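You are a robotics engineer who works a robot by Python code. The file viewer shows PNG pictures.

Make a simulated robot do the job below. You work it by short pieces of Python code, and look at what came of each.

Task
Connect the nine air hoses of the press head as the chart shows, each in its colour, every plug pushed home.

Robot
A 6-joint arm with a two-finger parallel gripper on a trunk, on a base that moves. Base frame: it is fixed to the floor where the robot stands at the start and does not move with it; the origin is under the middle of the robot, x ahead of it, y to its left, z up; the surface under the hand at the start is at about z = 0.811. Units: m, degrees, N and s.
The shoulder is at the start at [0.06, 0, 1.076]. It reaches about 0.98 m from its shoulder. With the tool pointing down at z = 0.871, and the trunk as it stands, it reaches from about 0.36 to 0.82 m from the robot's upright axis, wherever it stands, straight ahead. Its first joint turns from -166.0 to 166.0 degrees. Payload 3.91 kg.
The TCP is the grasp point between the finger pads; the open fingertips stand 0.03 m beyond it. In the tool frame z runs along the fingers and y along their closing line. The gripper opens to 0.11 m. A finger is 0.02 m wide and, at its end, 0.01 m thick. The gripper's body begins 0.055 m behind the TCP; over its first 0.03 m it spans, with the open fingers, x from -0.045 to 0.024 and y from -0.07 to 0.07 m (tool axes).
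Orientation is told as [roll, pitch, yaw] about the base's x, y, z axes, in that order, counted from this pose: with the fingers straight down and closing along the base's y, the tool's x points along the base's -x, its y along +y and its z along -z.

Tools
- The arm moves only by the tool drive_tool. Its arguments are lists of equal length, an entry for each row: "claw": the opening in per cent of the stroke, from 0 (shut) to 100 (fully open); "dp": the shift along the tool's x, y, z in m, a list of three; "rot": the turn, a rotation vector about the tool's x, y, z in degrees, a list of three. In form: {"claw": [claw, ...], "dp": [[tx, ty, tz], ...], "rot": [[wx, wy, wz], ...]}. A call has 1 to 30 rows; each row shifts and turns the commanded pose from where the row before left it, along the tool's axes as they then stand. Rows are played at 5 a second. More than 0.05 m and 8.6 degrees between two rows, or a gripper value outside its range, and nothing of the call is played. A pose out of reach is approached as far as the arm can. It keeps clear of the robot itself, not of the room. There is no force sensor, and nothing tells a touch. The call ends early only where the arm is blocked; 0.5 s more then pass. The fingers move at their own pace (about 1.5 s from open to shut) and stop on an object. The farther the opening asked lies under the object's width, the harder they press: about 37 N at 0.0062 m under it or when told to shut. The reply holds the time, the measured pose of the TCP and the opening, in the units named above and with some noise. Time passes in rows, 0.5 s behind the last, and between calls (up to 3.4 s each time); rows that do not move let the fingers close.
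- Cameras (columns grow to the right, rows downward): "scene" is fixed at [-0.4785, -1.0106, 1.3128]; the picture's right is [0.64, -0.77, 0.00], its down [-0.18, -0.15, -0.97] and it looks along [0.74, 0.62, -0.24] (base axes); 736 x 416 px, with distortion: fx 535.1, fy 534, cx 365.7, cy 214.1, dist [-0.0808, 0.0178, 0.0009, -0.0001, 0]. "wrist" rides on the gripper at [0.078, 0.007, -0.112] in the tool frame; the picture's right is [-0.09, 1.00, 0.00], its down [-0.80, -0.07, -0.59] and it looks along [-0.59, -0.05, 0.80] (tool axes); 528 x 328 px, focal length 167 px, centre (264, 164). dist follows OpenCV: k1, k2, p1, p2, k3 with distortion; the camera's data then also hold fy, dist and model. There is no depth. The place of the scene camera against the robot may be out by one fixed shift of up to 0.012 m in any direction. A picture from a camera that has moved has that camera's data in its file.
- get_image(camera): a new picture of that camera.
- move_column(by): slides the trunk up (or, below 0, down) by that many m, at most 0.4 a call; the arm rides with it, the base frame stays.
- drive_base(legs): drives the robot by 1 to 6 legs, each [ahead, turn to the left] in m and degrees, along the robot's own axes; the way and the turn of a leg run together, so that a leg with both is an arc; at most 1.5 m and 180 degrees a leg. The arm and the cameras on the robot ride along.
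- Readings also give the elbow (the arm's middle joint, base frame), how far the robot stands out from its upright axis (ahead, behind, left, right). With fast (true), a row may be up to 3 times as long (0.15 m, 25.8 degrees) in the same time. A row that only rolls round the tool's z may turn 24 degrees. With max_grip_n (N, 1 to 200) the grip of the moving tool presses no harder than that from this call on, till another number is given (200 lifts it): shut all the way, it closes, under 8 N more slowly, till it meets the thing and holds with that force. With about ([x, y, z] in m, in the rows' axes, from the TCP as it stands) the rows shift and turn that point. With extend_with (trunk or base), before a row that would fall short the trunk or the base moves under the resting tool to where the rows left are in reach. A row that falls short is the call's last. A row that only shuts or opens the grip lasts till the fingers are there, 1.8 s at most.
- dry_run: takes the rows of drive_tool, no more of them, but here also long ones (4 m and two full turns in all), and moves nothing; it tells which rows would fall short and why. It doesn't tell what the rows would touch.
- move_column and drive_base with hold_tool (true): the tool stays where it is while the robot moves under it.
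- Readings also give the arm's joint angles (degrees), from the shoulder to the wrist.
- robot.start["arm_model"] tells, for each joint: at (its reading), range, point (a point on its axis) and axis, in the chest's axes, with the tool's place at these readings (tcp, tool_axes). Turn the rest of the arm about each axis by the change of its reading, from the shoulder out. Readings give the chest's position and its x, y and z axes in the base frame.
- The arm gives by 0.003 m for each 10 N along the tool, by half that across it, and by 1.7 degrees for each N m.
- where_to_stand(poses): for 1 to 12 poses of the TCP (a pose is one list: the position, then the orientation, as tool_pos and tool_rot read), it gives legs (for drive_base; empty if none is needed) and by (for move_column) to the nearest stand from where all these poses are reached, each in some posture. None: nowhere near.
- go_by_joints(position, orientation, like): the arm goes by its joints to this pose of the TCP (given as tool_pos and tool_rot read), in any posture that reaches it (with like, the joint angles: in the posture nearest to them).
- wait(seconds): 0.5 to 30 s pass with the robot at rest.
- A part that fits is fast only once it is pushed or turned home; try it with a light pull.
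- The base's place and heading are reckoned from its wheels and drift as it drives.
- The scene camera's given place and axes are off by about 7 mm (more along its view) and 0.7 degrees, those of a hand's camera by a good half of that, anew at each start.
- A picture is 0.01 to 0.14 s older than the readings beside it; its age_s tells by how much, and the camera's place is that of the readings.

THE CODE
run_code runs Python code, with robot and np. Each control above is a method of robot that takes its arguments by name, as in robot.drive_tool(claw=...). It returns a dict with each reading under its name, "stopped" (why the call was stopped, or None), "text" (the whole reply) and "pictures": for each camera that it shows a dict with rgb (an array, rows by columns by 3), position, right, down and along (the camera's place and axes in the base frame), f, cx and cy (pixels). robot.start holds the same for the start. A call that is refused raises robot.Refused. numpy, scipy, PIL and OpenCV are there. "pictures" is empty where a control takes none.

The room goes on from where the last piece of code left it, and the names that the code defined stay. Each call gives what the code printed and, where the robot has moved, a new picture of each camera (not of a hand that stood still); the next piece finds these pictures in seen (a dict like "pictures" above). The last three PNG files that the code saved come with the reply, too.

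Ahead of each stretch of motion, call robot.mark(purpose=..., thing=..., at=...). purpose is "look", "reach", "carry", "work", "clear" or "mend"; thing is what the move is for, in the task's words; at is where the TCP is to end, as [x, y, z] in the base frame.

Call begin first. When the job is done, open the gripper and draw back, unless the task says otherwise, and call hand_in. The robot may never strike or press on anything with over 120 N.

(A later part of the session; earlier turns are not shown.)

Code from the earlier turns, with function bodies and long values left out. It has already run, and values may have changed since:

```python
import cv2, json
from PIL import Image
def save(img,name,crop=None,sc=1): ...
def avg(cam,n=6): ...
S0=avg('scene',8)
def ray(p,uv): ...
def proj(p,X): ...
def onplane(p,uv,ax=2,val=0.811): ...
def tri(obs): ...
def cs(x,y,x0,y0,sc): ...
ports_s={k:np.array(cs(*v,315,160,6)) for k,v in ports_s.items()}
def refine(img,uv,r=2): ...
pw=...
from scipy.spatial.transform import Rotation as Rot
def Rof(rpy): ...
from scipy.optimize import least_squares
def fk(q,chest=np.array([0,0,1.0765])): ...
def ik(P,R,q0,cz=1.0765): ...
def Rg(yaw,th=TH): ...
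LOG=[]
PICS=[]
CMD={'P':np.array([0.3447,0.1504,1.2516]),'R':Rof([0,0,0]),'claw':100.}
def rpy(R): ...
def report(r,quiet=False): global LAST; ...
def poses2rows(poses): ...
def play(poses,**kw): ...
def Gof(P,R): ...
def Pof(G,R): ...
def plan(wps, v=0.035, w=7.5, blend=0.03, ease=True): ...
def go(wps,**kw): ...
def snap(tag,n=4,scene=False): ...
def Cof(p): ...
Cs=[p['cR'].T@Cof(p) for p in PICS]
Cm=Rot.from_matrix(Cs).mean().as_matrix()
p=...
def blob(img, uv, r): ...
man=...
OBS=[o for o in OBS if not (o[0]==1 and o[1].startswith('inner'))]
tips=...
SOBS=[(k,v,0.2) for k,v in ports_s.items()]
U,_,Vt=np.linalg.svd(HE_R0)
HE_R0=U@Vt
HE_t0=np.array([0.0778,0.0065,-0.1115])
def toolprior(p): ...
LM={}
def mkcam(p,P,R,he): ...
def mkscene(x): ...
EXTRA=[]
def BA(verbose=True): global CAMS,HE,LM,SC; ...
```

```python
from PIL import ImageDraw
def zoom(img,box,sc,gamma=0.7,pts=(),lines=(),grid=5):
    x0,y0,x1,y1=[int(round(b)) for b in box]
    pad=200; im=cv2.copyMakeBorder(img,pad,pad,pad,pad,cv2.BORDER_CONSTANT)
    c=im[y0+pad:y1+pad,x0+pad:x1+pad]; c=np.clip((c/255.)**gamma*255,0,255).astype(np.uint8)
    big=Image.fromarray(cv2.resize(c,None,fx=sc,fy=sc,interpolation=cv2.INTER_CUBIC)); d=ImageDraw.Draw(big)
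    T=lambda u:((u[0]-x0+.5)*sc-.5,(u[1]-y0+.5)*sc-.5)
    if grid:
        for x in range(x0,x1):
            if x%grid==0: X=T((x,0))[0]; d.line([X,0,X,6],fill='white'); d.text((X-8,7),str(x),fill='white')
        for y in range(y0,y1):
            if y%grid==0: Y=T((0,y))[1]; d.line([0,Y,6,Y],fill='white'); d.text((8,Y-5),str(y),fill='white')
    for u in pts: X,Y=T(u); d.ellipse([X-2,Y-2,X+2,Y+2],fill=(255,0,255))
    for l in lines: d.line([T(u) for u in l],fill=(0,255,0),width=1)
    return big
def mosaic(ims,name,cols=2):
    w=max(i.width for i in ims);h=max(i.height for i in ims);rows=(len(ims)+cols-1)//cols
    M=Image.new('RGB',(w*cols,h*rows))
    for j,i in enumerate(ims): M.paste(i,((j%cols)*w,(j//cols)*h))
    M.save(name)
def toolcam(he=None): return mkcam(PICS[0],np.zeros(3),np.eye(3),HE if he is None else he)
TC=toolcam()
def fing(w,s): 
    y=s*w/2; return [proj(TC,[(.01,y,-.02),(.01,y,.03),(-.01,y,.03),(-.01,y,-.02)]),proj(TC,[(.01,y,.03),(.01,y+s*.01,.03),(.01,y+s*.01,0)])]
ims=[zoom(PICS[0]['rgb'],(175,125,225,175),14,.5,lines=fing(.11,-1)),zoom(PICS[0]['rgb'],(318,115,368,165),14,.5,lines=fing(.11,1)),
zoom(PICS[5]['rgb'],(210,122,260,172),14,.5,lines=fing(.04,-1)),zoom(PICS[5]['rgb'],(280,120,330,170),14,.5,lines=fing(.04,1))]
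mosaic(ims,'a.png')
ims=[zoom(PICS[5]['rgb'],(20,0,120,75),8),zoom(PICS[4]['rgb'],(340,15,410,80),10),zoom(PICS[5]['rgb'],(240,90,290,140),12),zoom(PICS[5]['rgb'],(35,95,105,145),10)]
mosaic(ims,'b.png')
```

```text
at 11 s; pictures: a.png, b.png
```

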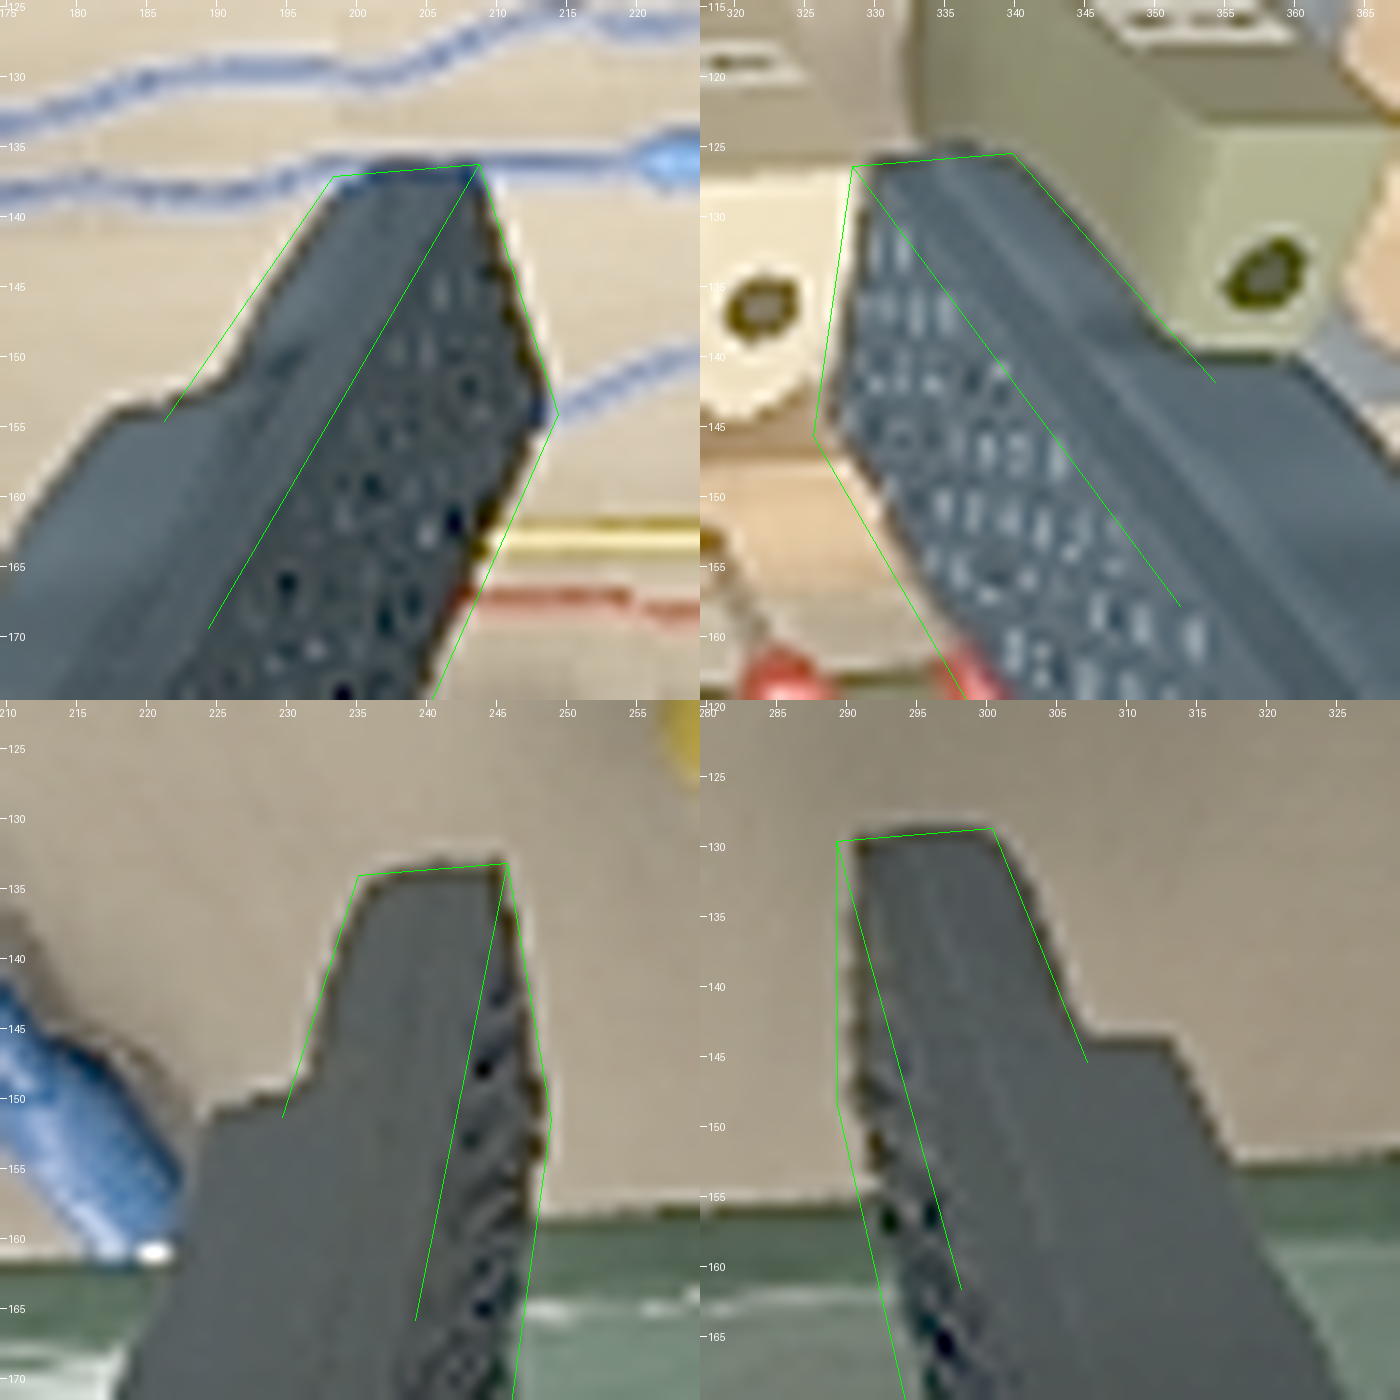

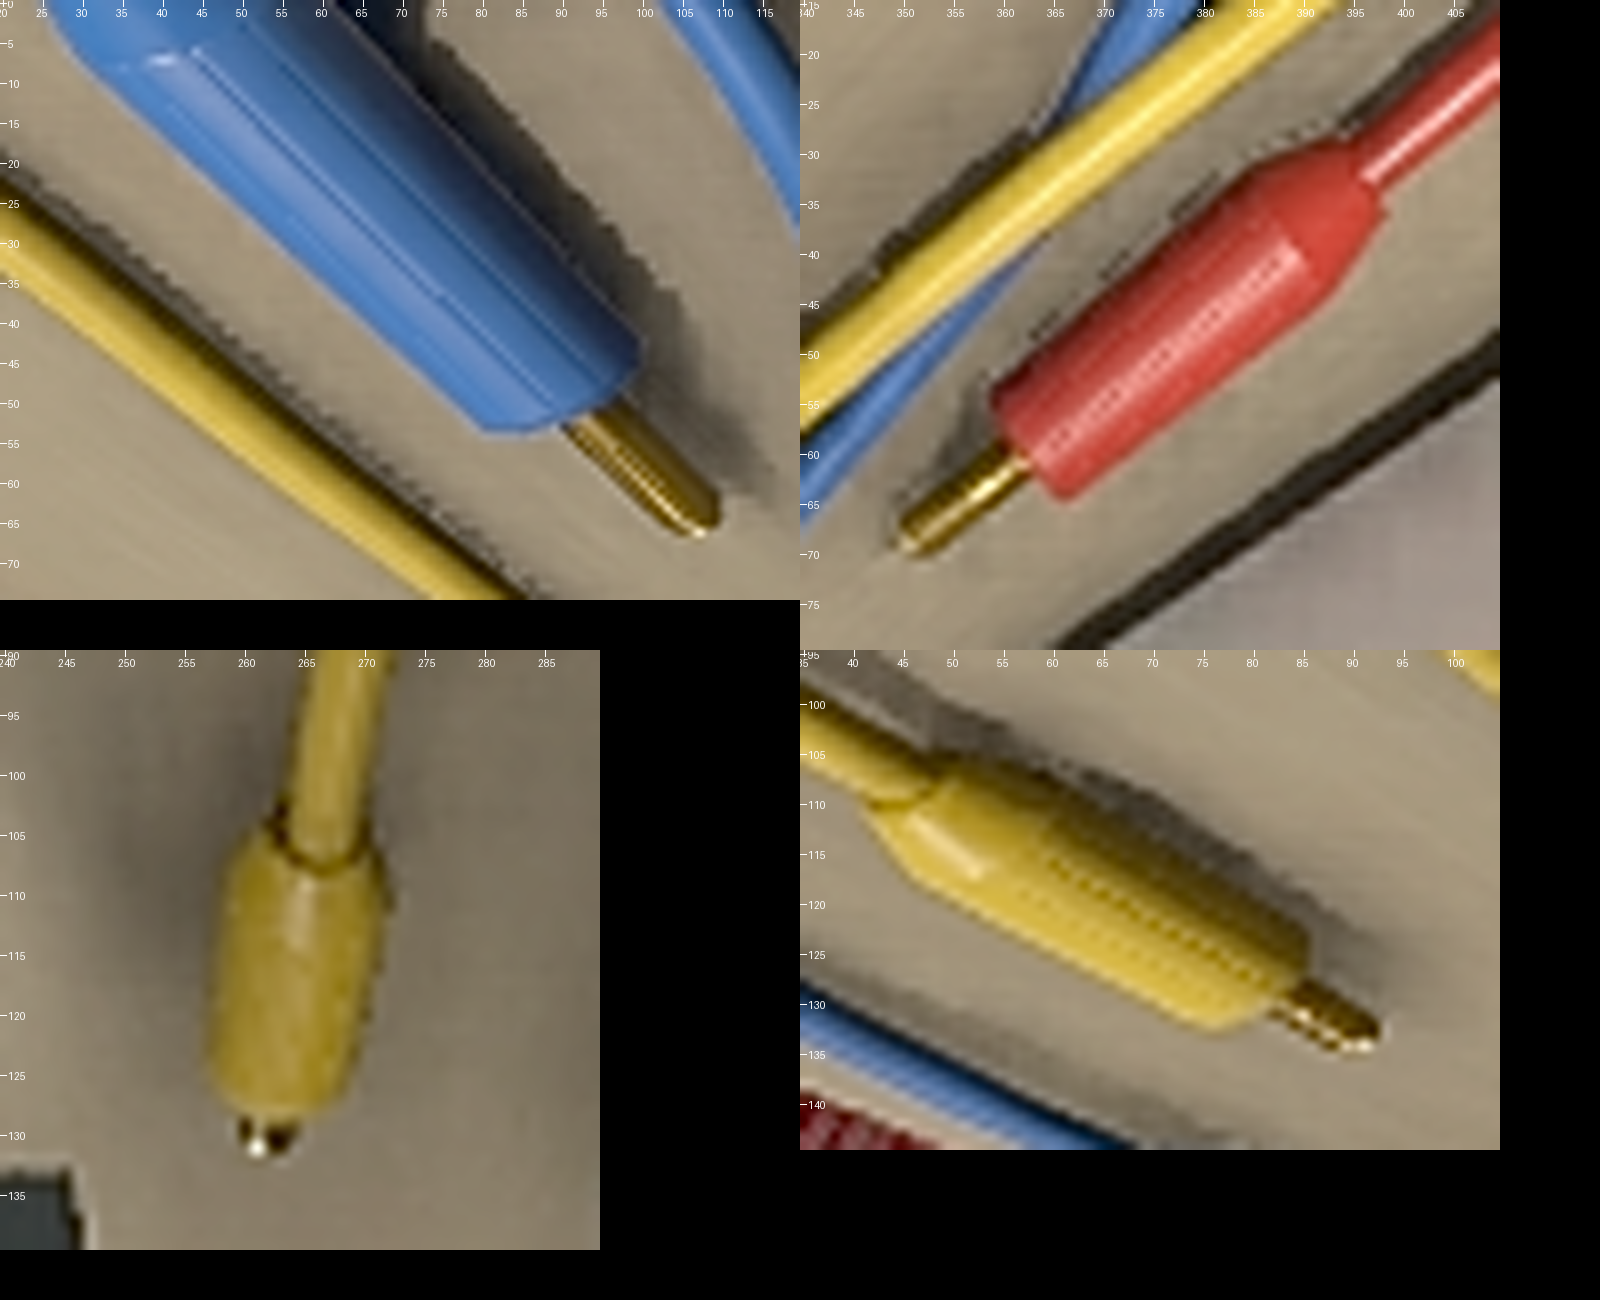

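```python
FO=[((.01,-.0554,.03),(208.5,136.0)),((.01,.0554,.03),(329.3,125.9)),((.01,-.0204,.03),(245.6,133.0)),((.01,.0204,.03),(290.0,129.2)),((-.01,-.0554,.03),(213.9,154.3)),((-.01,.0554,.03),(326.5,145.3))]
EXTRA[:]=[lambda he,L:((proj(toolcam(he),[a for a,b in FO])-[b for a,b in FO])/0.6).ravel()]
BA(False); TC=toolcam()
print(proj(TC,[a for a,b in FO])-[b for a,b in FO])
for k in LM: print(k,LM[k],end='; ')
from scipy.ndimage import map_coordinates
from scipy.spatial import ConvexHull
def soft(img,col):
    f=img.astype(float)+4; r,g,b=f[...,0],f[...,1],f[...,2]
    if col=='y': return (np.minimum(r,g*1.25)-b)/(r+g*.3)
    if col=='b': return (b-r)/(b+r)
    return (r-g)/(r+g)
DIM=dict(rb=.008,Lb=.03,Lc=.008,rc=.005,Lp=.014,rp=.003)
def axis_of(yaw,pitch): return np.array([np.cos(yaw)*np.cos(pitch),np.sin(yaw)*np.cos(pitch),np.sin(pitch)])
def rings(F,a,prof,n=48):
    # F: centre of the body's front face, a: axis toward the pin
    e1=np.cross(a,[0,0,1.]);e1/=np.linalg.norm(e1);e2=np.cross(a,e1);t=np.arange(n)*2*np.pi/n
    return np.concatenate([F+a*s+r*(np.outer(np.cos(t),e1)+np.outer(np.sin(t),e2)) for s,r in prof])
def bodyprof(D): return [(0,D['rb']),(-D['Lb'],D['rb']),(-D['Lb']-D['Lc'],D['rc'])]
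def pinprof(D): return [(0,D['rp']),(D['Lp']-.0015,D['rp']),(D['Lp'],D['rp']-.0012)]
def hull(cam,F,a,prof):
    u=proj(cam,rings(F,a,prof)); h=ConvexHull(u); return u[h.vertices],h.equations
def sdist(eq,pts): return (pts@eq[:,:2].T+eq[:,2]).max(1)
def outline(cam,F,a,D=None):
    D=D or DIM
    return [np.r_[v,v[:1]] for v in (hull(cam,F,a,bodyprof(D))[0],hull(cam,F,a,pinprof(D))[0])]
def edgepts(cam,M,F,a,D,rng,mask=None):
    v,eq=hull(cam,F,a,bodyprof(D)); v=np.r_[v,v[:1]]; L=np.r_[0,np.cumsum(np.linalg.norm(np.diff(v,axis=0),axis=1))]
    s=np.arange(0,L[-1],1.0); P=np.stack([np.interp(s,L,v[:,0]),np.interp(s,L,v[:,1])],1)
    N=eq[(P@eq[:,:2].T+eq[:,2]).argmax(1),:2]
    _,e1=hull(cam,F,a,pinprof(D)); _,e2=hull(cam,F,a,[(-D['Lb']-D['Lc'],.0035),(-D['Lb']-D['Lc']-.02,.0045)])
    keep=(sdist(e1,P+N)>1.0)&(sdist(e2,P+N)>1.0)
    out=[];t=np.arange(-rng,rng+.01,.25)
    for p,n in zip(P[keep],N[keep]):
        q=p+np.outer(t,n)
        if q.min()<0 or q[:,0].max()>M.shape[1]-1 or q[:,1].max()>M.shape[0]-1: continue
        pr=map_coordinates(M,[q[:,1],q[:,0]],order=1); hi=pr[:3].mean();lo=pr[-3:].mean()
        if hi-lo<.12: continue
        k=np.where((pr[:-1]>=(hi+lo)/2)&(pr[1:]<(hi+lo)/2))[0]
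        if len(k)==0: continue
        k=k[np.abs(t[k]).argmin()]; e=p+n*(t[k]+.25*(pr[k]-(hi+lo)/2)/(pr[k]-pr[k+1]))
        if mask is None or mask(e): out.append(e)
    return np.array(out).reshape(-1,2)
def fitplugs(items,freeD=(),zpri=None,ppri=.01,rngs=(4,3,2.5,2)):
    # items: list of (colour, F, yaw, [cams])
    x=np.r_[np.ravel([np.r_[F,yaw,0] for c,F,yaw,cams in items]),[DIM[k] for k in freeD]]
    def un(x):
        D=dict(DIM);D.update(zip(freeD,x[5*len(items):]));return D,[(x[5*j:5*j+3],axis_of(x[5*j+3],x[5*j+4])) for j in range(len(items))]
    for rng in rngs:
        D,ps=un(x);E=[[edgepts(cam,soft(cam['rgb'],it[0]),F,a,D,rng) for cam in it[3]] for it,(F,a) in zip(items,ps)]
        def f(x):
            D,ps=un(x);r=[]
            for j,(it,(F,a)) in enumerate(zip(items,ps)):
                for cam,e in zip(it[3],E[j]):
                    if len(e): r.append(sdist(hull(cam,F,a,bodyprof(D))[1],e)/.5)
                r.append([x[5*j+4]/ppri])
                if zpri: r.append([(F[2]-zpri[0])/zpri[1]])
            return np.concatenate(r)
        s=least_squares(f,x,loss='soft_l1',x_scale=np.r_[np.tile([.001,.001,.001,.03,.03],len(items)),[.001]*len(freeD)],diff_step=None);x=s.x
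    D,ps=un(x);print('rms',np.sqrt(np.mean(s.fun**2))*.5,'n',len(s.fun))
    return D,ps,E
def it(n,yaw,ids):
    y=np.radians(yaw);return (n[0],LM['t_'+n]-axis_of(y,0)*DIM['Lp'],y,[CAMS[i] for i in ids])
items=[it('b2R',-90,[3,4,5]),it('y4R',-104,[3,4,5]),it('y2R',-90,[5,1])]
D,ps,E=fitplugs(items,('rb','Lb','Lc','rc'));print(D)
ims=[]
for i_,(F,a),e in zip(items,ps,E):
    print(F,a)
    for cam,ee in zip(i_[3],e):
        c=proj(cam,F-a*.012)[0];ims.append(zoom(cam['rgb'],(c[0]-30,c[1]-25,c[0]+30,c[1]+25),8,pts=ee,lines=outline(cam,F,a,D),grid=10))
mosaic(ims,'a.png',3)
```

```text
cost 12.547575665196947 295 he mm [-1.2039 -3.3379  0.6985] +- [0.455  0.4394 0.6379] deg [ 0.0516 -0.2684  0.0104] +- [0.1499 0.1034 0.0986] intr [-0.0008 -0.0653 -0.0446] scene [ 0.0051  0.0067 -0.0073] [-0.0036  0.0884  0.1463]
[[-0.0544  0.05  ]
 [-0.0374  0.1318]
 [-0.0547 -0.0263]
 [ 0.0176  0.086 ]
 [ 0.2718 -0.3252]
 [-0.1322  0.0868]]
1A [ 0.7001 -0.0942  0.9065]; 1B [ 0.7001 -0.0942  0.8564]; 2A [ 0.6993 -0.138   0.9065]; 2B [ 0.6992 -0.1381  0.8564]; 3A [ 0.6986 -0.1822  0.9064]; 3B [ 0.6989 -0.1824  0.8563]; 4A [ 0.6981 -0.2263  0.9064]; 4B [ 0.6981 -0.2265  0.8563]; IN [ 0.6975 -0.2705  0.9063]; air [ 0.6977 -0.2572  1.0005]; heelA [ 0.7015 -0.0021  0.9366]; heelB [0.7027 0.0875 0.9367]; innerA [ 0.6958 -0.3626  0.8523]; innerB [ 0.6941 -0.4529  0.8523]; outerA [ 0.7013 -0.0024  0.8525]; outerB [0.7029 0.0875 0.8526]; t_b1L [0.3407 0.0528 0.8202]; t_b1R [ 0.3335 -0.5283  0.8262]; t_b2L [0.5003 0.191  0.8285]; t_b2R [ 0.4899 -0.3912  0.826 ]; t_b3L [0.5251 0.0161 0.8312]; t_b4L [0.578  0.2035 0.8258]; t_b4R [ 0.6721 -0.3686  0.8258]; t_rL [0.6602 0.1328 0.8288]; t_rR [ 0.667  -0.2683  0.8255]; t_y1L [0.3691 0.2009 0.8216]; t_y1R [ 0.3549 -0.3829  0.8263]; t_y2L [0.4166 0.1187 0.8269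]; t_y2R [ 0.3918 -0.464   0.8262]; t_y4L [0.6383 0.084  0.8313]; t_y4R [ 0.5925 -0.4926  0.8266]; toeA [ 0.6957 -0.3625  0.9365]; toeB [ 0.6942 -0.4528  0.9365]; rms 0.3654400425435333 n 580
{'rb': np.float64(0.007117425706899649), 'Lb': np.float64(0.023900286914257406), 'Lc': np.float64(0.011955227083379039), 'rc': np.float64(0.0025348069027766847), 'Lp': 0.014, 'rp': 0.003}
[ 0.4903 -0.378   0.8266] [-0.026  -0.9997  0.0017]
[ 0.5954 -0.4784  0.8273] [-0.2348 -0.9715  0.0325]
[ 0.3926 -0.4503  0.8272] [-0.0488 -0.9988  0.0023]
at 11 s; pictures: a.png
```

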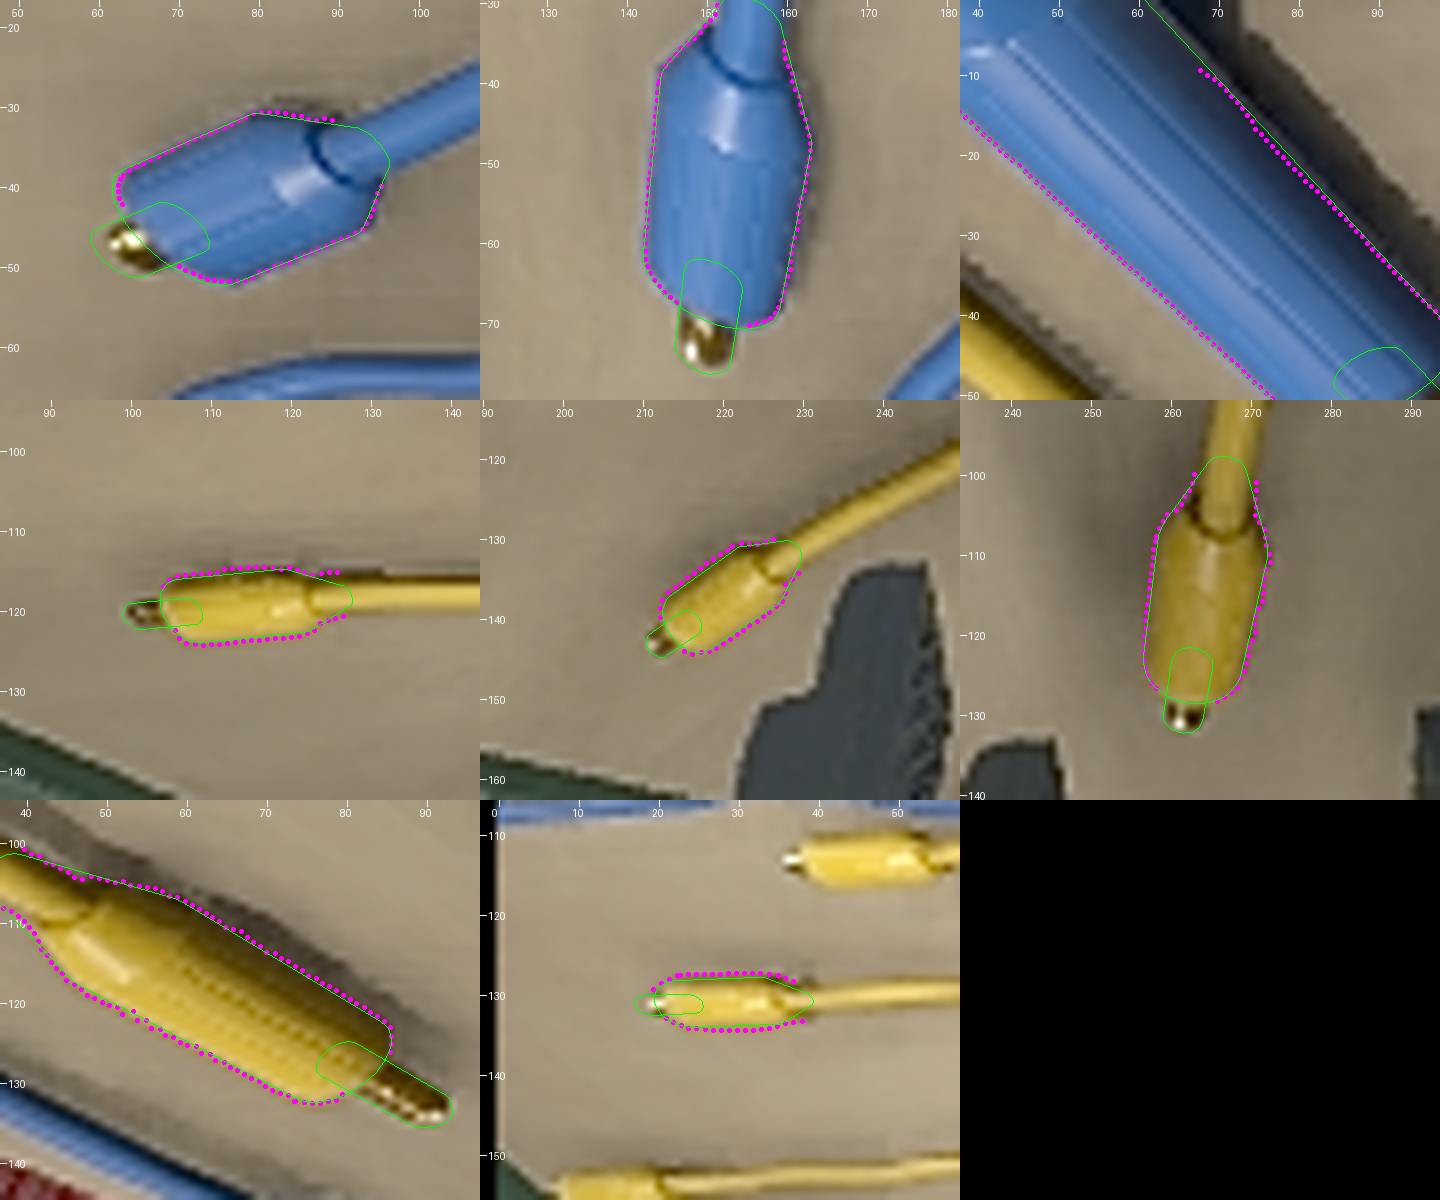

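```python
DIM.update(rb=.007,Lb=.024,Lc=.008,rc=.004,Lp=.013,rp=.0025)
items=[it('b2R',-90,[3,4,5]),it('y4R',-104,[3,4,5])]
D,ps,E=fitplugs(items);print(ps)
F,a=ps[1]; yaw=np.degrees(np.arctan2(a[1],a[0])); ah=axis_of(np.radians(yaw),0)
ZG=0.8285; BACK=0.0145
G=F-ah*BACK; G[2]=ZG; print(G,yaw)
robot.mark(purpose='reach',thing='yellow hose, right plug',at=list(Pof(G,Rg(yaw))))
go([(G+[0,0,.015],(0,-30,yaw),30),(G,(0,-30,yaw),28)],v=.015,w=5,blend=.006)
p=snap('at y4R open')
def camof(p):
    P,R=toolprior(p); return mkcam(p,P,R,HE)
c=camof(p)
mosaic([zoom(p['rgb'],(230,95,310,175),10,lines=outline(c,F,a))],'a.png',1)
```

```text
rms 0.31379656884356594 n 422
[(array([ 0.4903, -0.378 ,  0.8267]), array([-0.0249, -0.9997, -0.0004])), (array([ 0.5953, -0.4786,  0.8273]), array([-0.2327, -0.9722,  0.0243]))]
[ 0.5987 -0.4645  0.8285] -103.46220836966175
t 12.6 pos [ 0.6012 -0.4509  0.852 ] rot [0.1, -29.8, -103.2] w 0.0313 | meas-cmd mm [-0.5  1.   1. ] deg [ 0.17 -0.13  0.31] stopped None q [32.0, 47.1, 0.0, 69.6, -33.7, 57.7, 88.2] chest [0.0011, -0.0001, 0.9163]
pic 6 at y4R open cam in cmd tool [ 0.078   0.0068 -0.1107] in meas tool [ 0.0781  0.0083 -0.1091]
at 13 s; pictures: scene, wrist, a.png
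```

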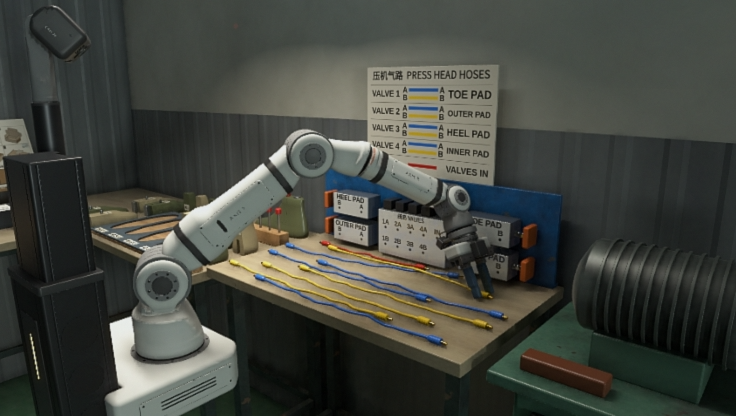

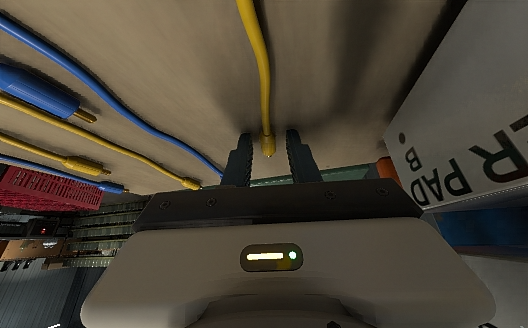

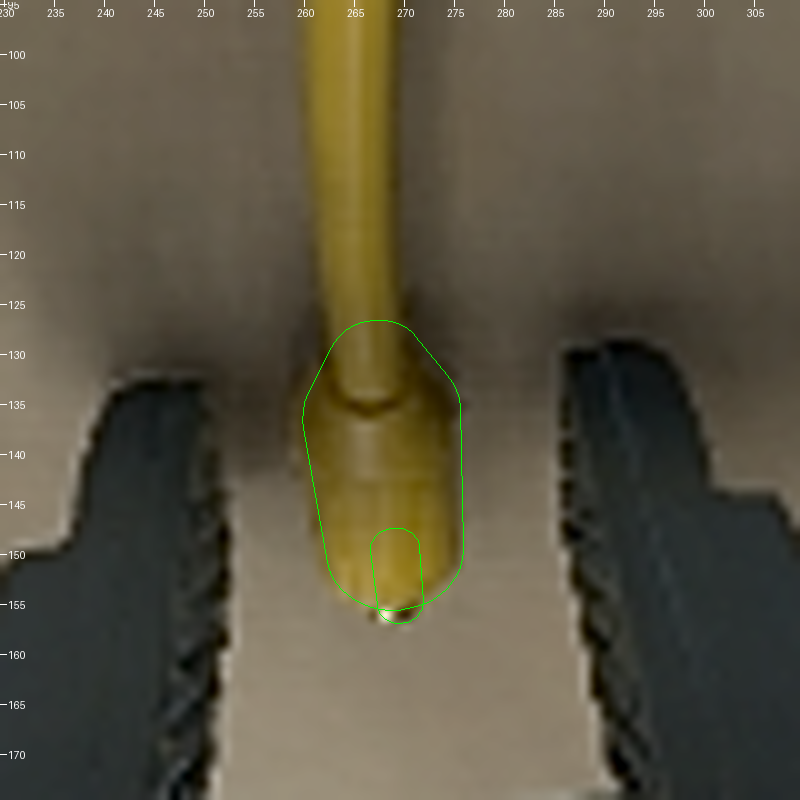

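```python
PY=-0.93; NRM=axis_of(np.radians(PY),0)
def grip(c,n=1,**kw): return play([(CMD['P'].copy(),CMD['R'].copy(),c)]*n,**kw)
grip(0)
p=snap('y4R gripped'); p7=p
T=LM['innerB']; Gs=T-NRM*(BACK+.013+.016)+[0,0,.002]
robot.mark(purpose='carry',thing='yellow hose, right plug, to INNER PAD B',at=list(Pof(T-NRM*BACK,Rg(PY))))
G0=Gof(CMD['P'],CMD['R'])
go([(G0+[0,0.002,.02],(0,-30,-98),0),((0.622,-0.455,.858),(0,-30,-20),0),(Gs,(0,-30,PY),0)],v=.025,w=7.5,blend=.02)
p=snap('innerB standoff')
mosaic([zoom(p7['rgb'],(240,110,300,175),12),zoom(p['rgb'],(240,110,300,175),12,pts=proj(camof(p),T))],'a.png',2)
```

```text
t 13.4 pos [ 0.6014 -0.4508  0.852 ] rot [0.0, -29.9, -103.5] w 0.0136 | meas-cmd mm [-0.3  1.1  1. ] deg [ 0.1  -0.02 -0.04] stopped None q [32.0, 47.2, 0.0, 69.5, -33.8, 58.0, 88.4] chest [0.0012, -0.0001, 0.9162]
pic 7 y4R gripped cam in cmd tool [ 0.0777  0.0074 -0.112 ] in meas tool [ 0.0775  0.0079 -0.1106]
t 17.1 pos [ 0.6367 -0.4509  0.8748] rot [-0.3, -30.2, -0.6] w 0.0135 | meas-cmd mm [-0.9  1.1 -2. ] deg [-0.26 -0.2   0.18] stopped None q [43.4, 43.7, 0.0, 72.0, 28.6, 44.7, -59.8] chest [0.0011, -0.0001, 0.9162]
pic 8 innerB standoff cam in cmd tool [ 0.0787  0.006  -0.1101] in meas tool [ 0.0765  0.005  -0.1117]
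at 17 s; pictures: scene, wrist, a.png
```

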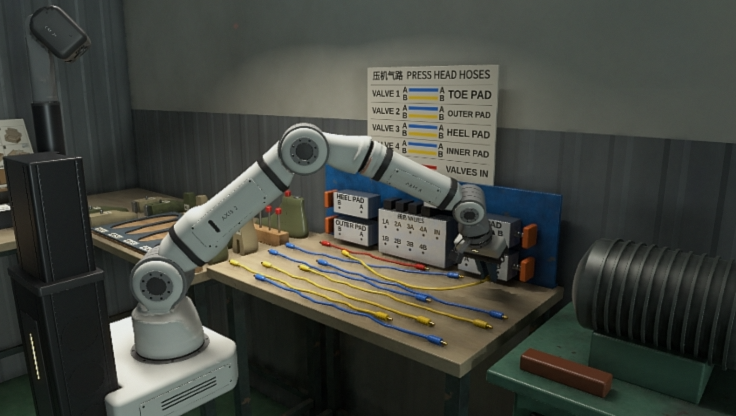

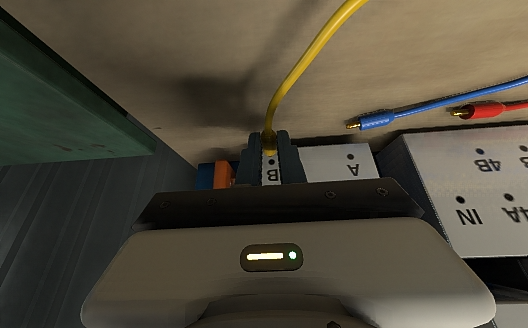

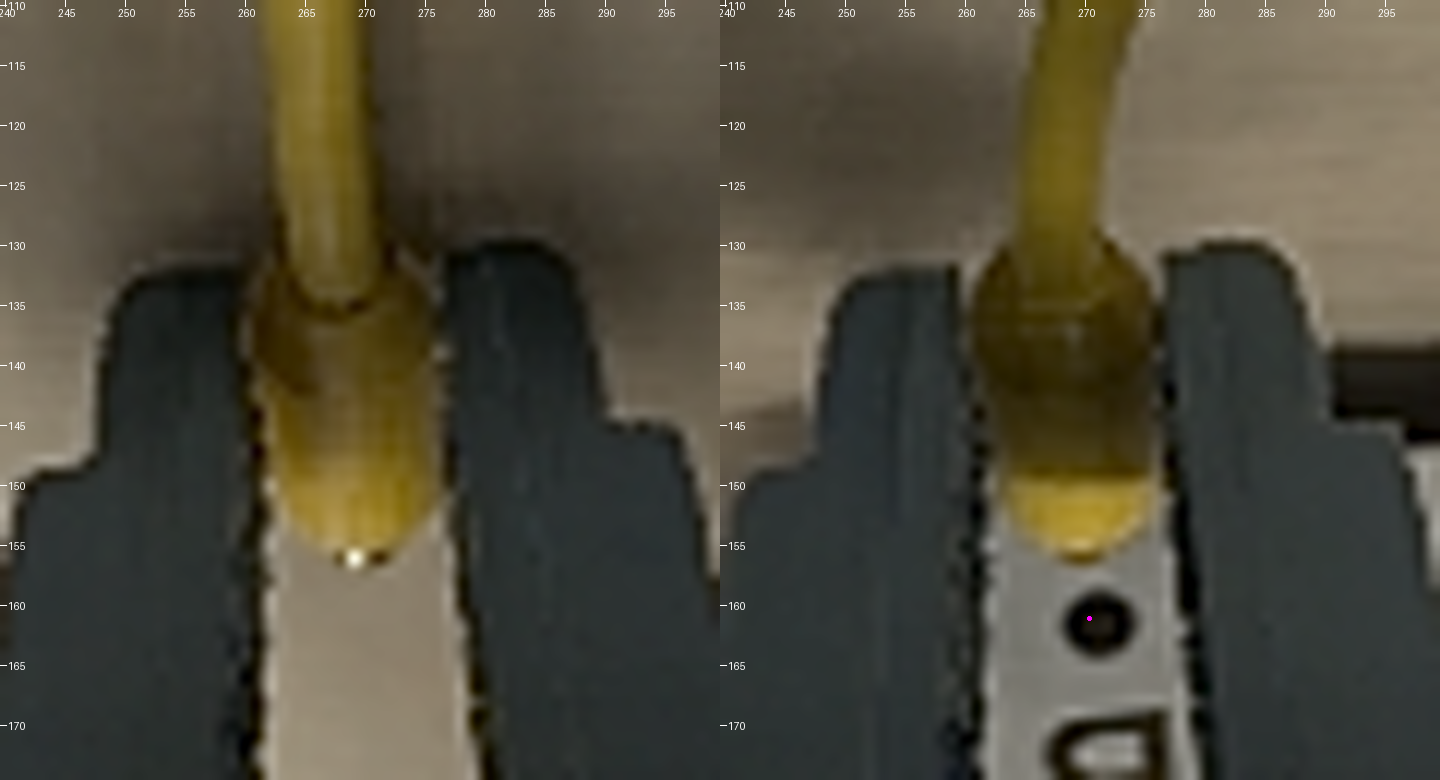

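```python
PORTS=list(ports_s)
def holes(p,cam=None,show=False,RH=.0033):
    cam=cam or camof(p); out={}
    t=np.arange(24)*2*np.pi/24; e1=np.array([-NRM[1],NRM[0],0])
    for k in PORTS:
        if (LM[k]-cam['position'])@cam['along']<.03: continue
        ring=proj(cam,LM[k]+RH*(np.outer(np.cos(t),e1)+np.outer(np.sin(t),[0,0,1])));c=proj(cam,LM[k])[0]
        r=np.sqrt(ConvexHull(ring).volume/np.pi)
        if r<1.5 or not(8<c[0]<520 and 8<c[1]<185): continue
        g=p['rgb'].astype(float).mean(2)
        best=None
        for du in np.arange(-3,3.1,.5):
            for dv in np.arange(-3,3.1,.5):
                i_=c+(ring-c)*.55+[du,dv]; o_=c+(ring-c)*(1+max(.35,1.3/r))+[du,dv]
                vi=map_coordinates(g,[i_[:,1],i_[:,0]],order=1);vo=map_coordinates(g,[o_[:,1],o_[:,0]],order=1)
                sc_=(np.percentile(vo,10)-np.percentile(vi,85))/(np.median(vo)+5)
                if best is None or sc_>best[0]: best=(sc_,du,dv)
        if best[0]<.25: continue
        b=blob(p['rgb'],c+best[1:],r)
        if b is None or abs(b[1]/r-1)>.2: continue
        out[k]=b[0]
        if show: print(k,np.round(b[0]-c,2),'r ratio',round(b[1]/r,2),round(best[0],2))
    return out
def addobs(i,h=None):
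    h=h if h is not None else holes(PICS[i],show=True)
    OBS[:]=[o for o in OBS if not(o[0]==i and o[1] in h)]
    for k,v in h.items(): OBS.append((i,k,v,.15))
addobs(8)
for i in (6,7):
    addobs(i)
BA(False);TC=toolcam()
for k in PORTS: print(k,LM[k],end='; ')
items=[it('y4R',-104,[3,4,5])];items[0][3].append(CAMS[6])
D,ps,E=fitplugs(items,ppri=.003);print(ps)
# plug in the "grip frame": origin G, x along the level plug, z up
RT=Rg(0)
def gripcam(p):
    c=mkcam(p,Pof([0,0,0],RT),RT,HE); return c
Fw,aw=ps[0];c7=CAMS[7]
print('F in grip frame',RT@c7['R'].T@(Fw-Gof(c7['P'],c7['R'])),RT@c7['R'].T@aw)
def inhand(p,col,F0,pitch0=0,sig=(.0015,.0003,.0005,.01),show=True,D=None):
    D=D or DIM
    cam=gripcam(p);M=soft(p['rgb'],col);x=np.r_[F0,pitch0];x0=x.copy()
    for rng in (3,2.5,2):
        a=axis_of(0,x[3]);cu=proj(cam,[x[:3],x[:3]-a*.03])
        def mask(e):
            t=(e[1]-cu[0,1])/(cu[1,1]-cu[0,1]); return abs(e[0]-(cu[0,0]+t*(cu[1,0]-cu[0,0])))<(5.5 if t<.5 else 6.8)*D['rb']/.007
        e=edgepts(cam,M,x[:3],a,D,rng,mask)
        f=lambda x:np.r_[sdist(hull(cam,x[:3],axis_of(0,x[3]),bodyprof(D))[1],e)/.6,(x-x0)/sig]
        x=least_squares(f,x,loss='soft_l1',x_scale=[.001,.001,.001,.03]).x
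    im=zoom(p['rgb'],(250,118,288,172),14,pts=e,lines=outline(cam,x[:3],axis_of(0,x[3]),D))
    if show: print('in hand F mm',x[:3]*1e3,'pitch',np.degrees(x[3]),'n',len(e))
    return x,im
ims=[]
for i in (7,8):
    x,im=inhand(PICS[i],'y',[BACK,0,-.002]);ims.append(im)
mosaic(ims,'a.png')
c=CAMS[8];print('hole in grip frame',RT@c['R'].T@(LM['innerB']-Gof(c['P'],c['R'])), 'pose err',c['P']-CMD['P'],np.degrees(Rot.from_matrix(c['R']@CMD['R'].T).as_rotvec()))
```

```text
4B [1.22 0.45] r ratio 1.12 0.66
innerA [0.82 0.49] r ratio 1.1 0.75
innerB [0.76 0.45] r ratio 1.09 0.84
innerB [-1.67  0.12] r ratio 1.12 0.55
innerB [-1.7   0.72] r ratio 1.12 0.57
cost 14.126496272011721 323 he mm [-1.0381 -3.2184  0.337 ] +- [0.4215 0.4054 0.5651] deg [ 0.0543 -0.2496  0.006 ] +- [0.1443 0.0915 0.093 ] intr [-0.0004  0.1113 -0.0185] scene [ 0.007   0.0078 -0.009 ] [0.0489 0.0573 0.1083]
heelB [0.7017 0.0871 0.9372]; heelA [ 0.7005 -0.0023  0.937 ]; outerB [0.7019 0.0872 0.8533]; outerA [ 0.7004 -0.0026  0.8532]; 1A [ 0.6992 -0.0942  0.9071]; 2A [ 0.6984 -0.1379  0.907 ]; 3A [ 0.6978 -0.1821  0.9069]; 4A [ 0.6973 -0.2261  0.9069]; IN [ 0.6967 -0.2701  0.9068]; 1B [ 0.6993 -0.0943  0.857 ]; 2B [ 0.6983 -0.138   0.857 ]; 3B [ 0.698  -0.1823  0.857 ]; 4B [ 0.6972 -0.2262  0.8569]; air [ 0.6969 -0.2569  1.0008]; toeA [ 0.6949 -0.3619  0.937 ]; toeB [ 0.6935 -0.4521  0.9369]; innerA [ 0.695  -0.3621  0.8529]; innerB [ 0.6933 -0.4521  0.853 ]; rms 0.365412946095813 n 194
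[(array([ 0.595 , -0.478 ,  0.8274]), array([-0.2309, -0.973 ,  0.0021]))]
F in grip frame [ 0.0147 -0.0008 -0.0013] [1.     0.0018 0.0053]
in hand F mm [16.0235  0.0777 -1.7702] pitch -0.03599245131046117 n 8
in hand F mm [15.3725  0.1022 -1.6185] pitch 0.11117621740767704 n 13
hole in grip frame [ 0.0429  0.0006 -0.0002] pose err [-0.0004  0.0001 -0.0013] [-0.276  -0.1677  0.1379]
at 17 s; pictures: a.png
```

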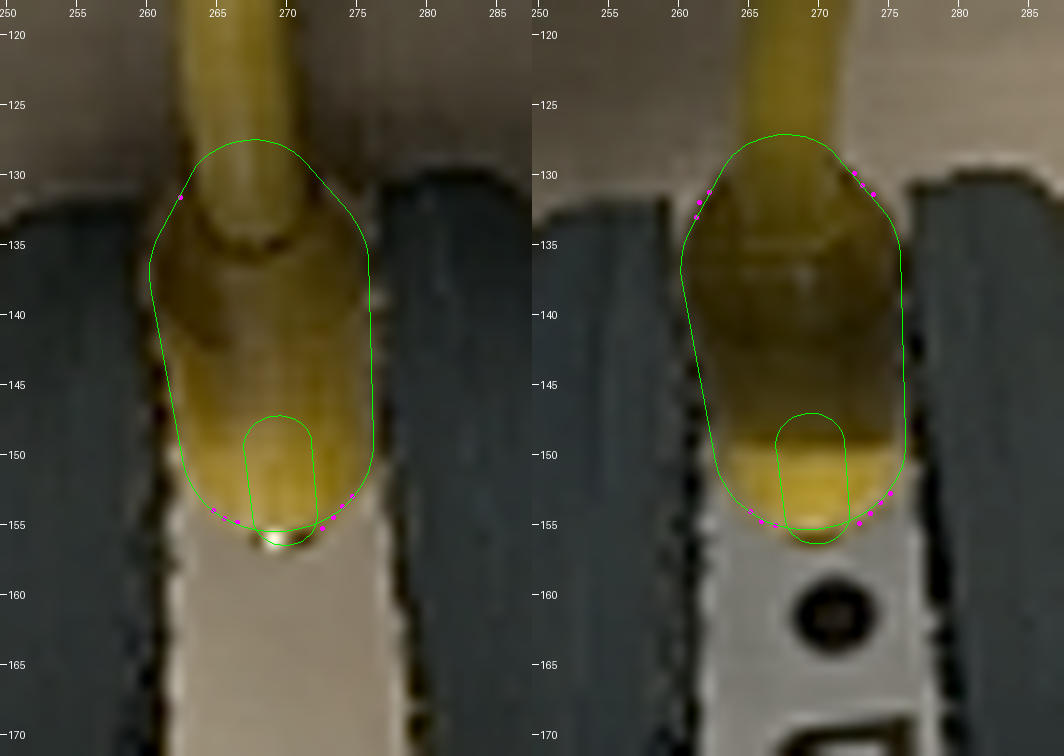

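```python
_holes=holes
def holes(p,cam=None,show=False): return _holes(p,cam,show,RH=.0036)
def localize(p,h=None,show=False):
    P0,R0_=toolprior(p); h=holes(p,show=show) if h is None else h
    def mk(x): return mkcam(p,P0+x[:3],Rot.from_rotvec(x[3:]).as_matrix()@R0_,HE)
    def f(x):
        r=[x/[.0006,.0006,.0006,.0015,.0015,.0015]]
        if h: r.append(((proj(mk(x),[LM[k] for k in h])-list(h.values()))/.2).ravel())
        return np.concatenate(r)
    s=least_squares(f,np.zeros(6),loss='soft_l1',f_scale=2,x_scale=.001);c=mk(s.x);c['h']=h
    return c
def tipworld(c,x):
    M=c['R']@RT.T; a=axis_of(0,x[3]); F=Gof(c['P'],c['R'])+M@x[:3]
    return F+M@a*DIM['Lp'],F,M@a
PF=np.stack([NRM,[-NRM[1],NRM[0],0],[0,0,1]])
def state(p,port,x,ims=None):
    c=localize(p);tip,F,a=tipworld(c,x);e=PF@(tip-LM[port])
    print('holes',list(c['h']),'tip-port mm (in,left,up)',np.round(e*1e3,2),'axis deg',np.round(np.degrees((PF@a)[1:]),2),'pose-cmd',np.round((Gof(c['P'],c['R'])-Gof(CMD['P'],CMD['R']))*1e3,2))
    if ims is not None:
        t=np.arange(25)*2*np.pi/24
        ring=proj(c,LM[port]+.0036*(np.outer(np.cos(t),PF[1])+np.outer(np.sin(t),PF[2])))
        ims.append(zoom(p['rgb'],(250,122,288,172),14,lines=[ring[:5],ring[8:17],ring[20:]]));
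    return e
def shift(d,n=3,claw=None,hold=0,**kw):
    # straight move by d (panel axes: in, left, up), in n rows
    P=CMD['P'].copy();dd=PF.T@np.array(d,float);c=CMD['claw'] if claw is None else claw
    return play([(P+dd*(i+1)/n,CMD['R'].copy(),c) for i in range(n)]+[(P+dd,CMD['R'].copy(),c)]*hold,**kw)
XH=np.array([.0153,.0001,-.0015,0])
e=state(PICS[8],'innerB',XH)
robot.mark(purpose='work',thing='yellow hose plug, push into INNER PAD B',at=list(Pof(LM['innerB']-NRM*BACK,Rg(PY))))
shift([-e[0]-.002,-e[1],-e[2]],3)
p=snap('innerB mouth');ims=[];e=state(p,'innerB',XH,ims);ims.append(zoom(p['rgb'],(250,122,288,172),14));mosaic(ims,'a.png')
```

```text
holes ['4B', 'innerA', 'innerB'] tip-port mm (in,left,up) [-14.64  -0.59  -1.31] axis deg [0.14 0.18] pose-cmd [-0.28  0.05 -1.27]
t 18.8 pos [ 0.6498 -0.4521  0.8773] rot [-0.3, -30.1, -0.7] w 0.0135 | meas-cmd mm [-0.5 -0.5 -0.9] deg [-0.26 -0.1   0.08] stopped None q [42.6, 45.0, 0.0, 69.1, 27.5, 45.8, -57.7] chest [0.0011, -0.0001, 0.9162]
pic 9 innerB mouth cam in cmd tool [ 0.0774  0.0073 -0.1102] in meas tool [ 0.0763  0.0077 -0.1109]
holes ['4B', 'innerA'] tip-port mm (in,left,up) [-1.48  0.09  1.42] axis deg [0.1 0.1] pose-cmd [0.25 0.15 0.19]
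at 19 s; pictures: scene, wrist, a.png
```

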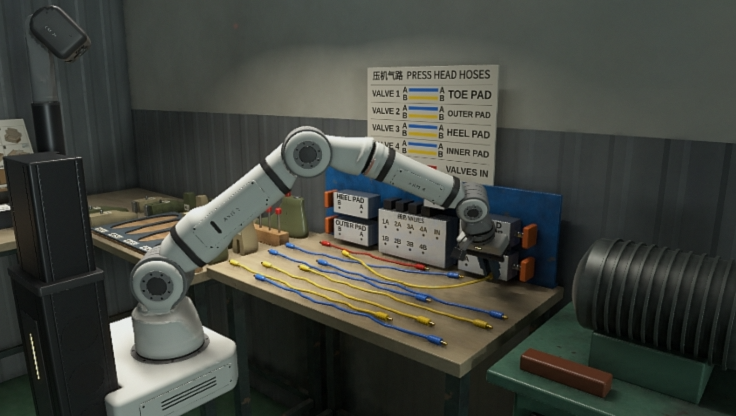

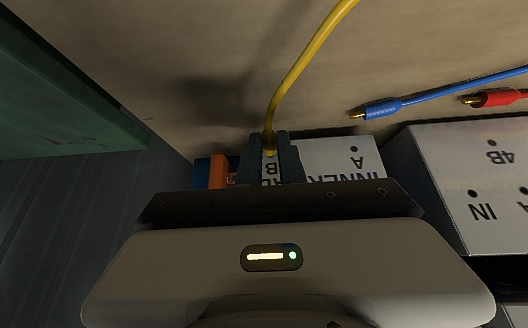

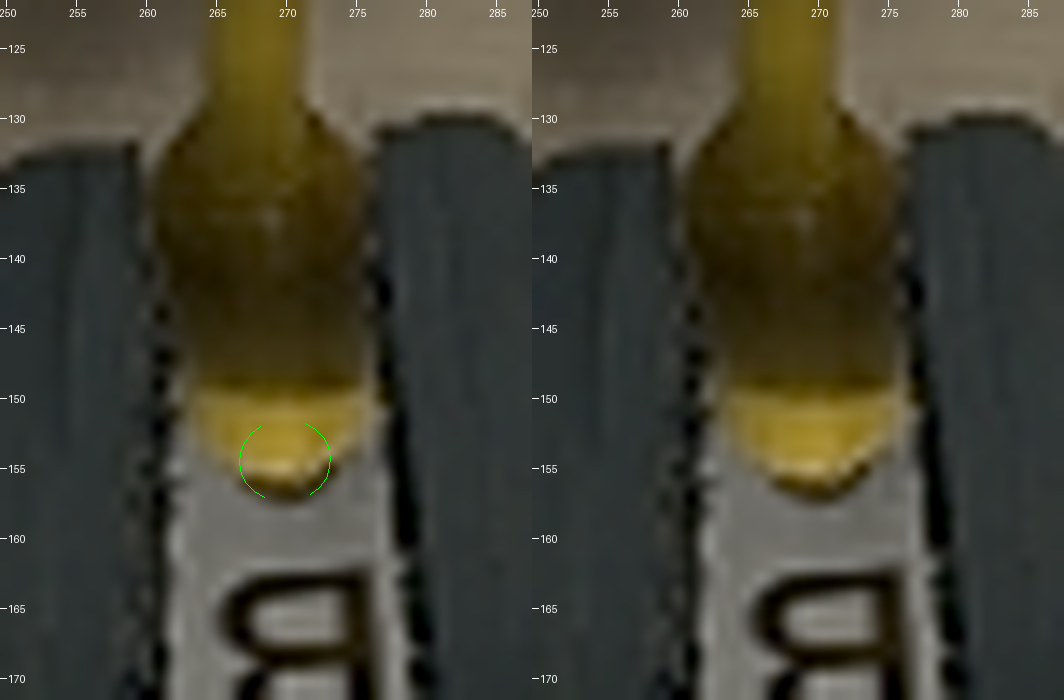

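```python
p=snap('innerB mouth 2');ims=[];e=state(p,'innerB',XH,ims);print(holes(p,show=True),holes(PICS[9]))
print(robot.get_image(camera='wrist')['text'], p['position'],PICS[9]['position'])
for cP,cR,r in LOG:
    P,R,_=fk(r['joint angles'],np.array([0,0,.9163]))
    print(np.round((np.array(r['tool_pos'])-cP)*1e3,1),np.round((P-cP)*1e3,1),np.round(np.degrees(Rot.from_matrix(R@cR.T).as_rotvec()),2))
```

```text
pic 10 innerB mouth 2 cam in cmd tool [ 0.0774  0.0073 -0.1102] in meas tool [ 0.0763  0.0077 -0.1109]
holes ['4B', 'innerA'] tip-port mm (in,left,up) [-1.48  0.09  1.42] axis deg [0.1 0.1] pose-cmd [0.24 0.15 0.19]
4B [-0.68 -0.61] r ratio 1.03 0.65
innerA [-0.33 -0.6 ] r ratio 1.0 0.77
{'4B': array([491.4584, 142.4085]), 'innerA': array([353.5636, 148.5278])} {'4B': array([491.4607, 142.4119]), 'innerA': array([353.5626, 148.5253])}
taken [ 0.5283 -0.4423  0.9349] [ 0.5283 -0.4423  0.9349]
[-0.9  1.1 -0. ] [-0.   0.3 -0.7] [-0.05  0.09  0.01]
[ 0.   0.4 -0.6] [-0.1 -0.3 -0.7] [-0.14  0.02  0.18]
[ 1.2 -0.1 -1.7] [ 0.6 -0.  -0.9] [ 0.31 -0.02  0.32]
[ 0.6 -0.2 -0.6] [ 0.6 -0.3 -1.1] [ 0.35 -0.08  0.1 ]
[-0.6 -0.3  0.5] [-0.8 -0.5 -0.3] [ 0.11 -0.09  0.14]
[-0.5  1.   1. ] [ 0.3 -0.3 -0.5] [ 0.23 -0.15  0.28]
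[-0.3  1.1  1. ] [-0.4 -0.5 -0.9] [0.2  0.05 0.  ]
[-0.9  1.1 -2. ] [ 0.   0.6 -1. ] [-0.32 -0.14  0.17]
[-0.5 -0.5 -0.9] [0.3 0.7 0.4] [-0.26 -0.09  0.08]
at 19 s; pictures: none, as the robot has not moved
```

```python
def path(ds,claw=None,**kw):
    # rows as offsets (panel axes) from the present command
    P=CMD['P'].copy();c=CMD['claw'] if claw is None else claw
    return play([(P+PF.T@np.array(d,float),CMD['R'].copy(),c) for d in ds],**kw)
path([(.0007,-.0001,-.0012),(.0025,-.0001,-.0013),(.005,-.0001,-.0013),(.0075,-.0001,-.0013)])
p=snap('innerB half');p['loaded']=True;ims=[];e=state(p,'innerB',XH,ims);x,im=inhand(p,'y',XH[:3]);ims.append(im);mosaic(ims,'a.png')
```

```text
t 19.9 pos [ 0.6565 -0.4527  0.8771] rot [-0.4, -29.9, -0.6] w 0.0135 | meas-cmd mm [-1.3 -0.9  0.2] deg [-0.35  0.1   0.13] stopped None q [42.3, 45.9, 0.0, 67.7, 27.0, 46.3, -57.0] chest [0.0008, -0.0, 0.9162]
pic 11 innerB half cam in cmd tool [ 0.0791  0.0064 -0.1116] in meas tool [ 0.0783  0.0072 -0.1106]
holes ['4B', 'innerA'] tip-port mm (in,left,up) [3.85 0.07 0.1 ] axis deg [ 0.18 -0.07] pose-cmd [-1.92  0.23  0.25]
in hand F mm [15.2013  0.1185 -1.2188] pitch 0.24270562138912202 n 15
at 20 s; pictures: scene, wrist, a.png
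```

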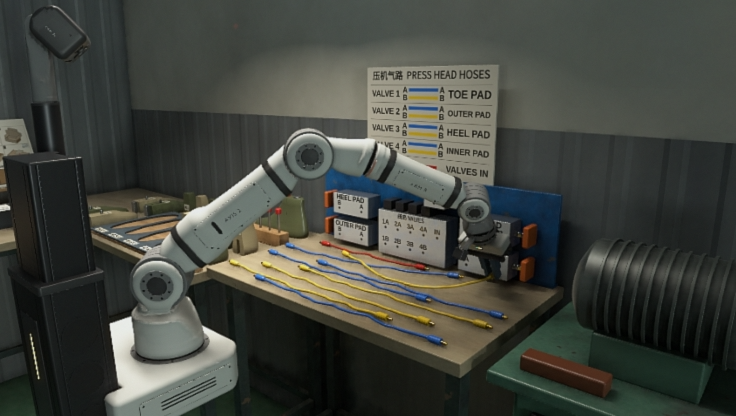

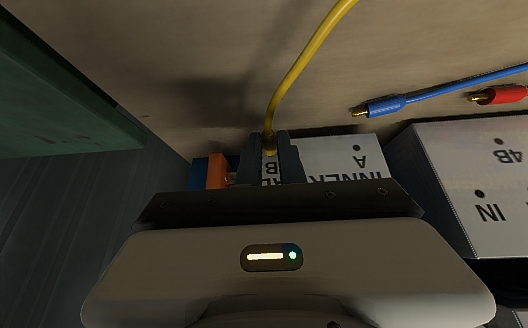

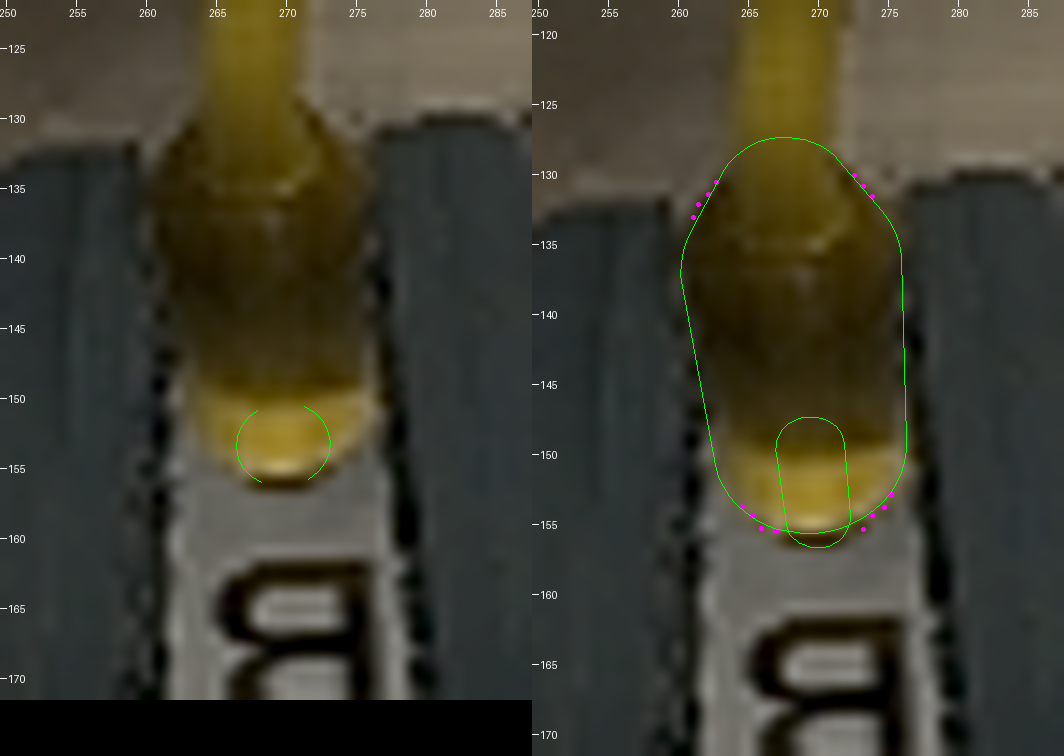

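```python
path([(.002,0,0),(.004,0,0),(.006,0,0),(.008,0,0)])
p=snap('innerB more');p['loaded']=True;ims=[];e=state(p,'innerB',XH,ims);x,im=inhand(p,'y',XH[:3]);ims.append(im);mosaic(ims,'a.png')
```

```text
t 21.0 pos [ 0.6606 -0.4512  0.8766] rot [0.0, -29.4, -0.7] w 0.0135 | meas-cmd mm [-5.2  0.7 -0.3] deg [0.01 0.6  0.23] stopped None q [41.9, 46.9, 0.0, 65.7, 26.1, 47.4, -55.7] chest [-0.001, 0.0002, 0.9164]
pic 12 innerB more cam in cmd tool [ 0.0807  0.0061 -0.1134] in meas tool [ 0.0772  0.0059 -0.1102]
holes ['4B', 'innerA'] tip-port mm (in,left,up) [ 9.16  0.27 -0.24] axis deg [ 0.29 -0.55] pose-cmd [-4.59  0.41  0.15]
in hand F mm [15.474   0.0886 -1.3734] pitch 0.06067665283660212 n 14
at 21 s; pictures: scene, wrist, a.png
```

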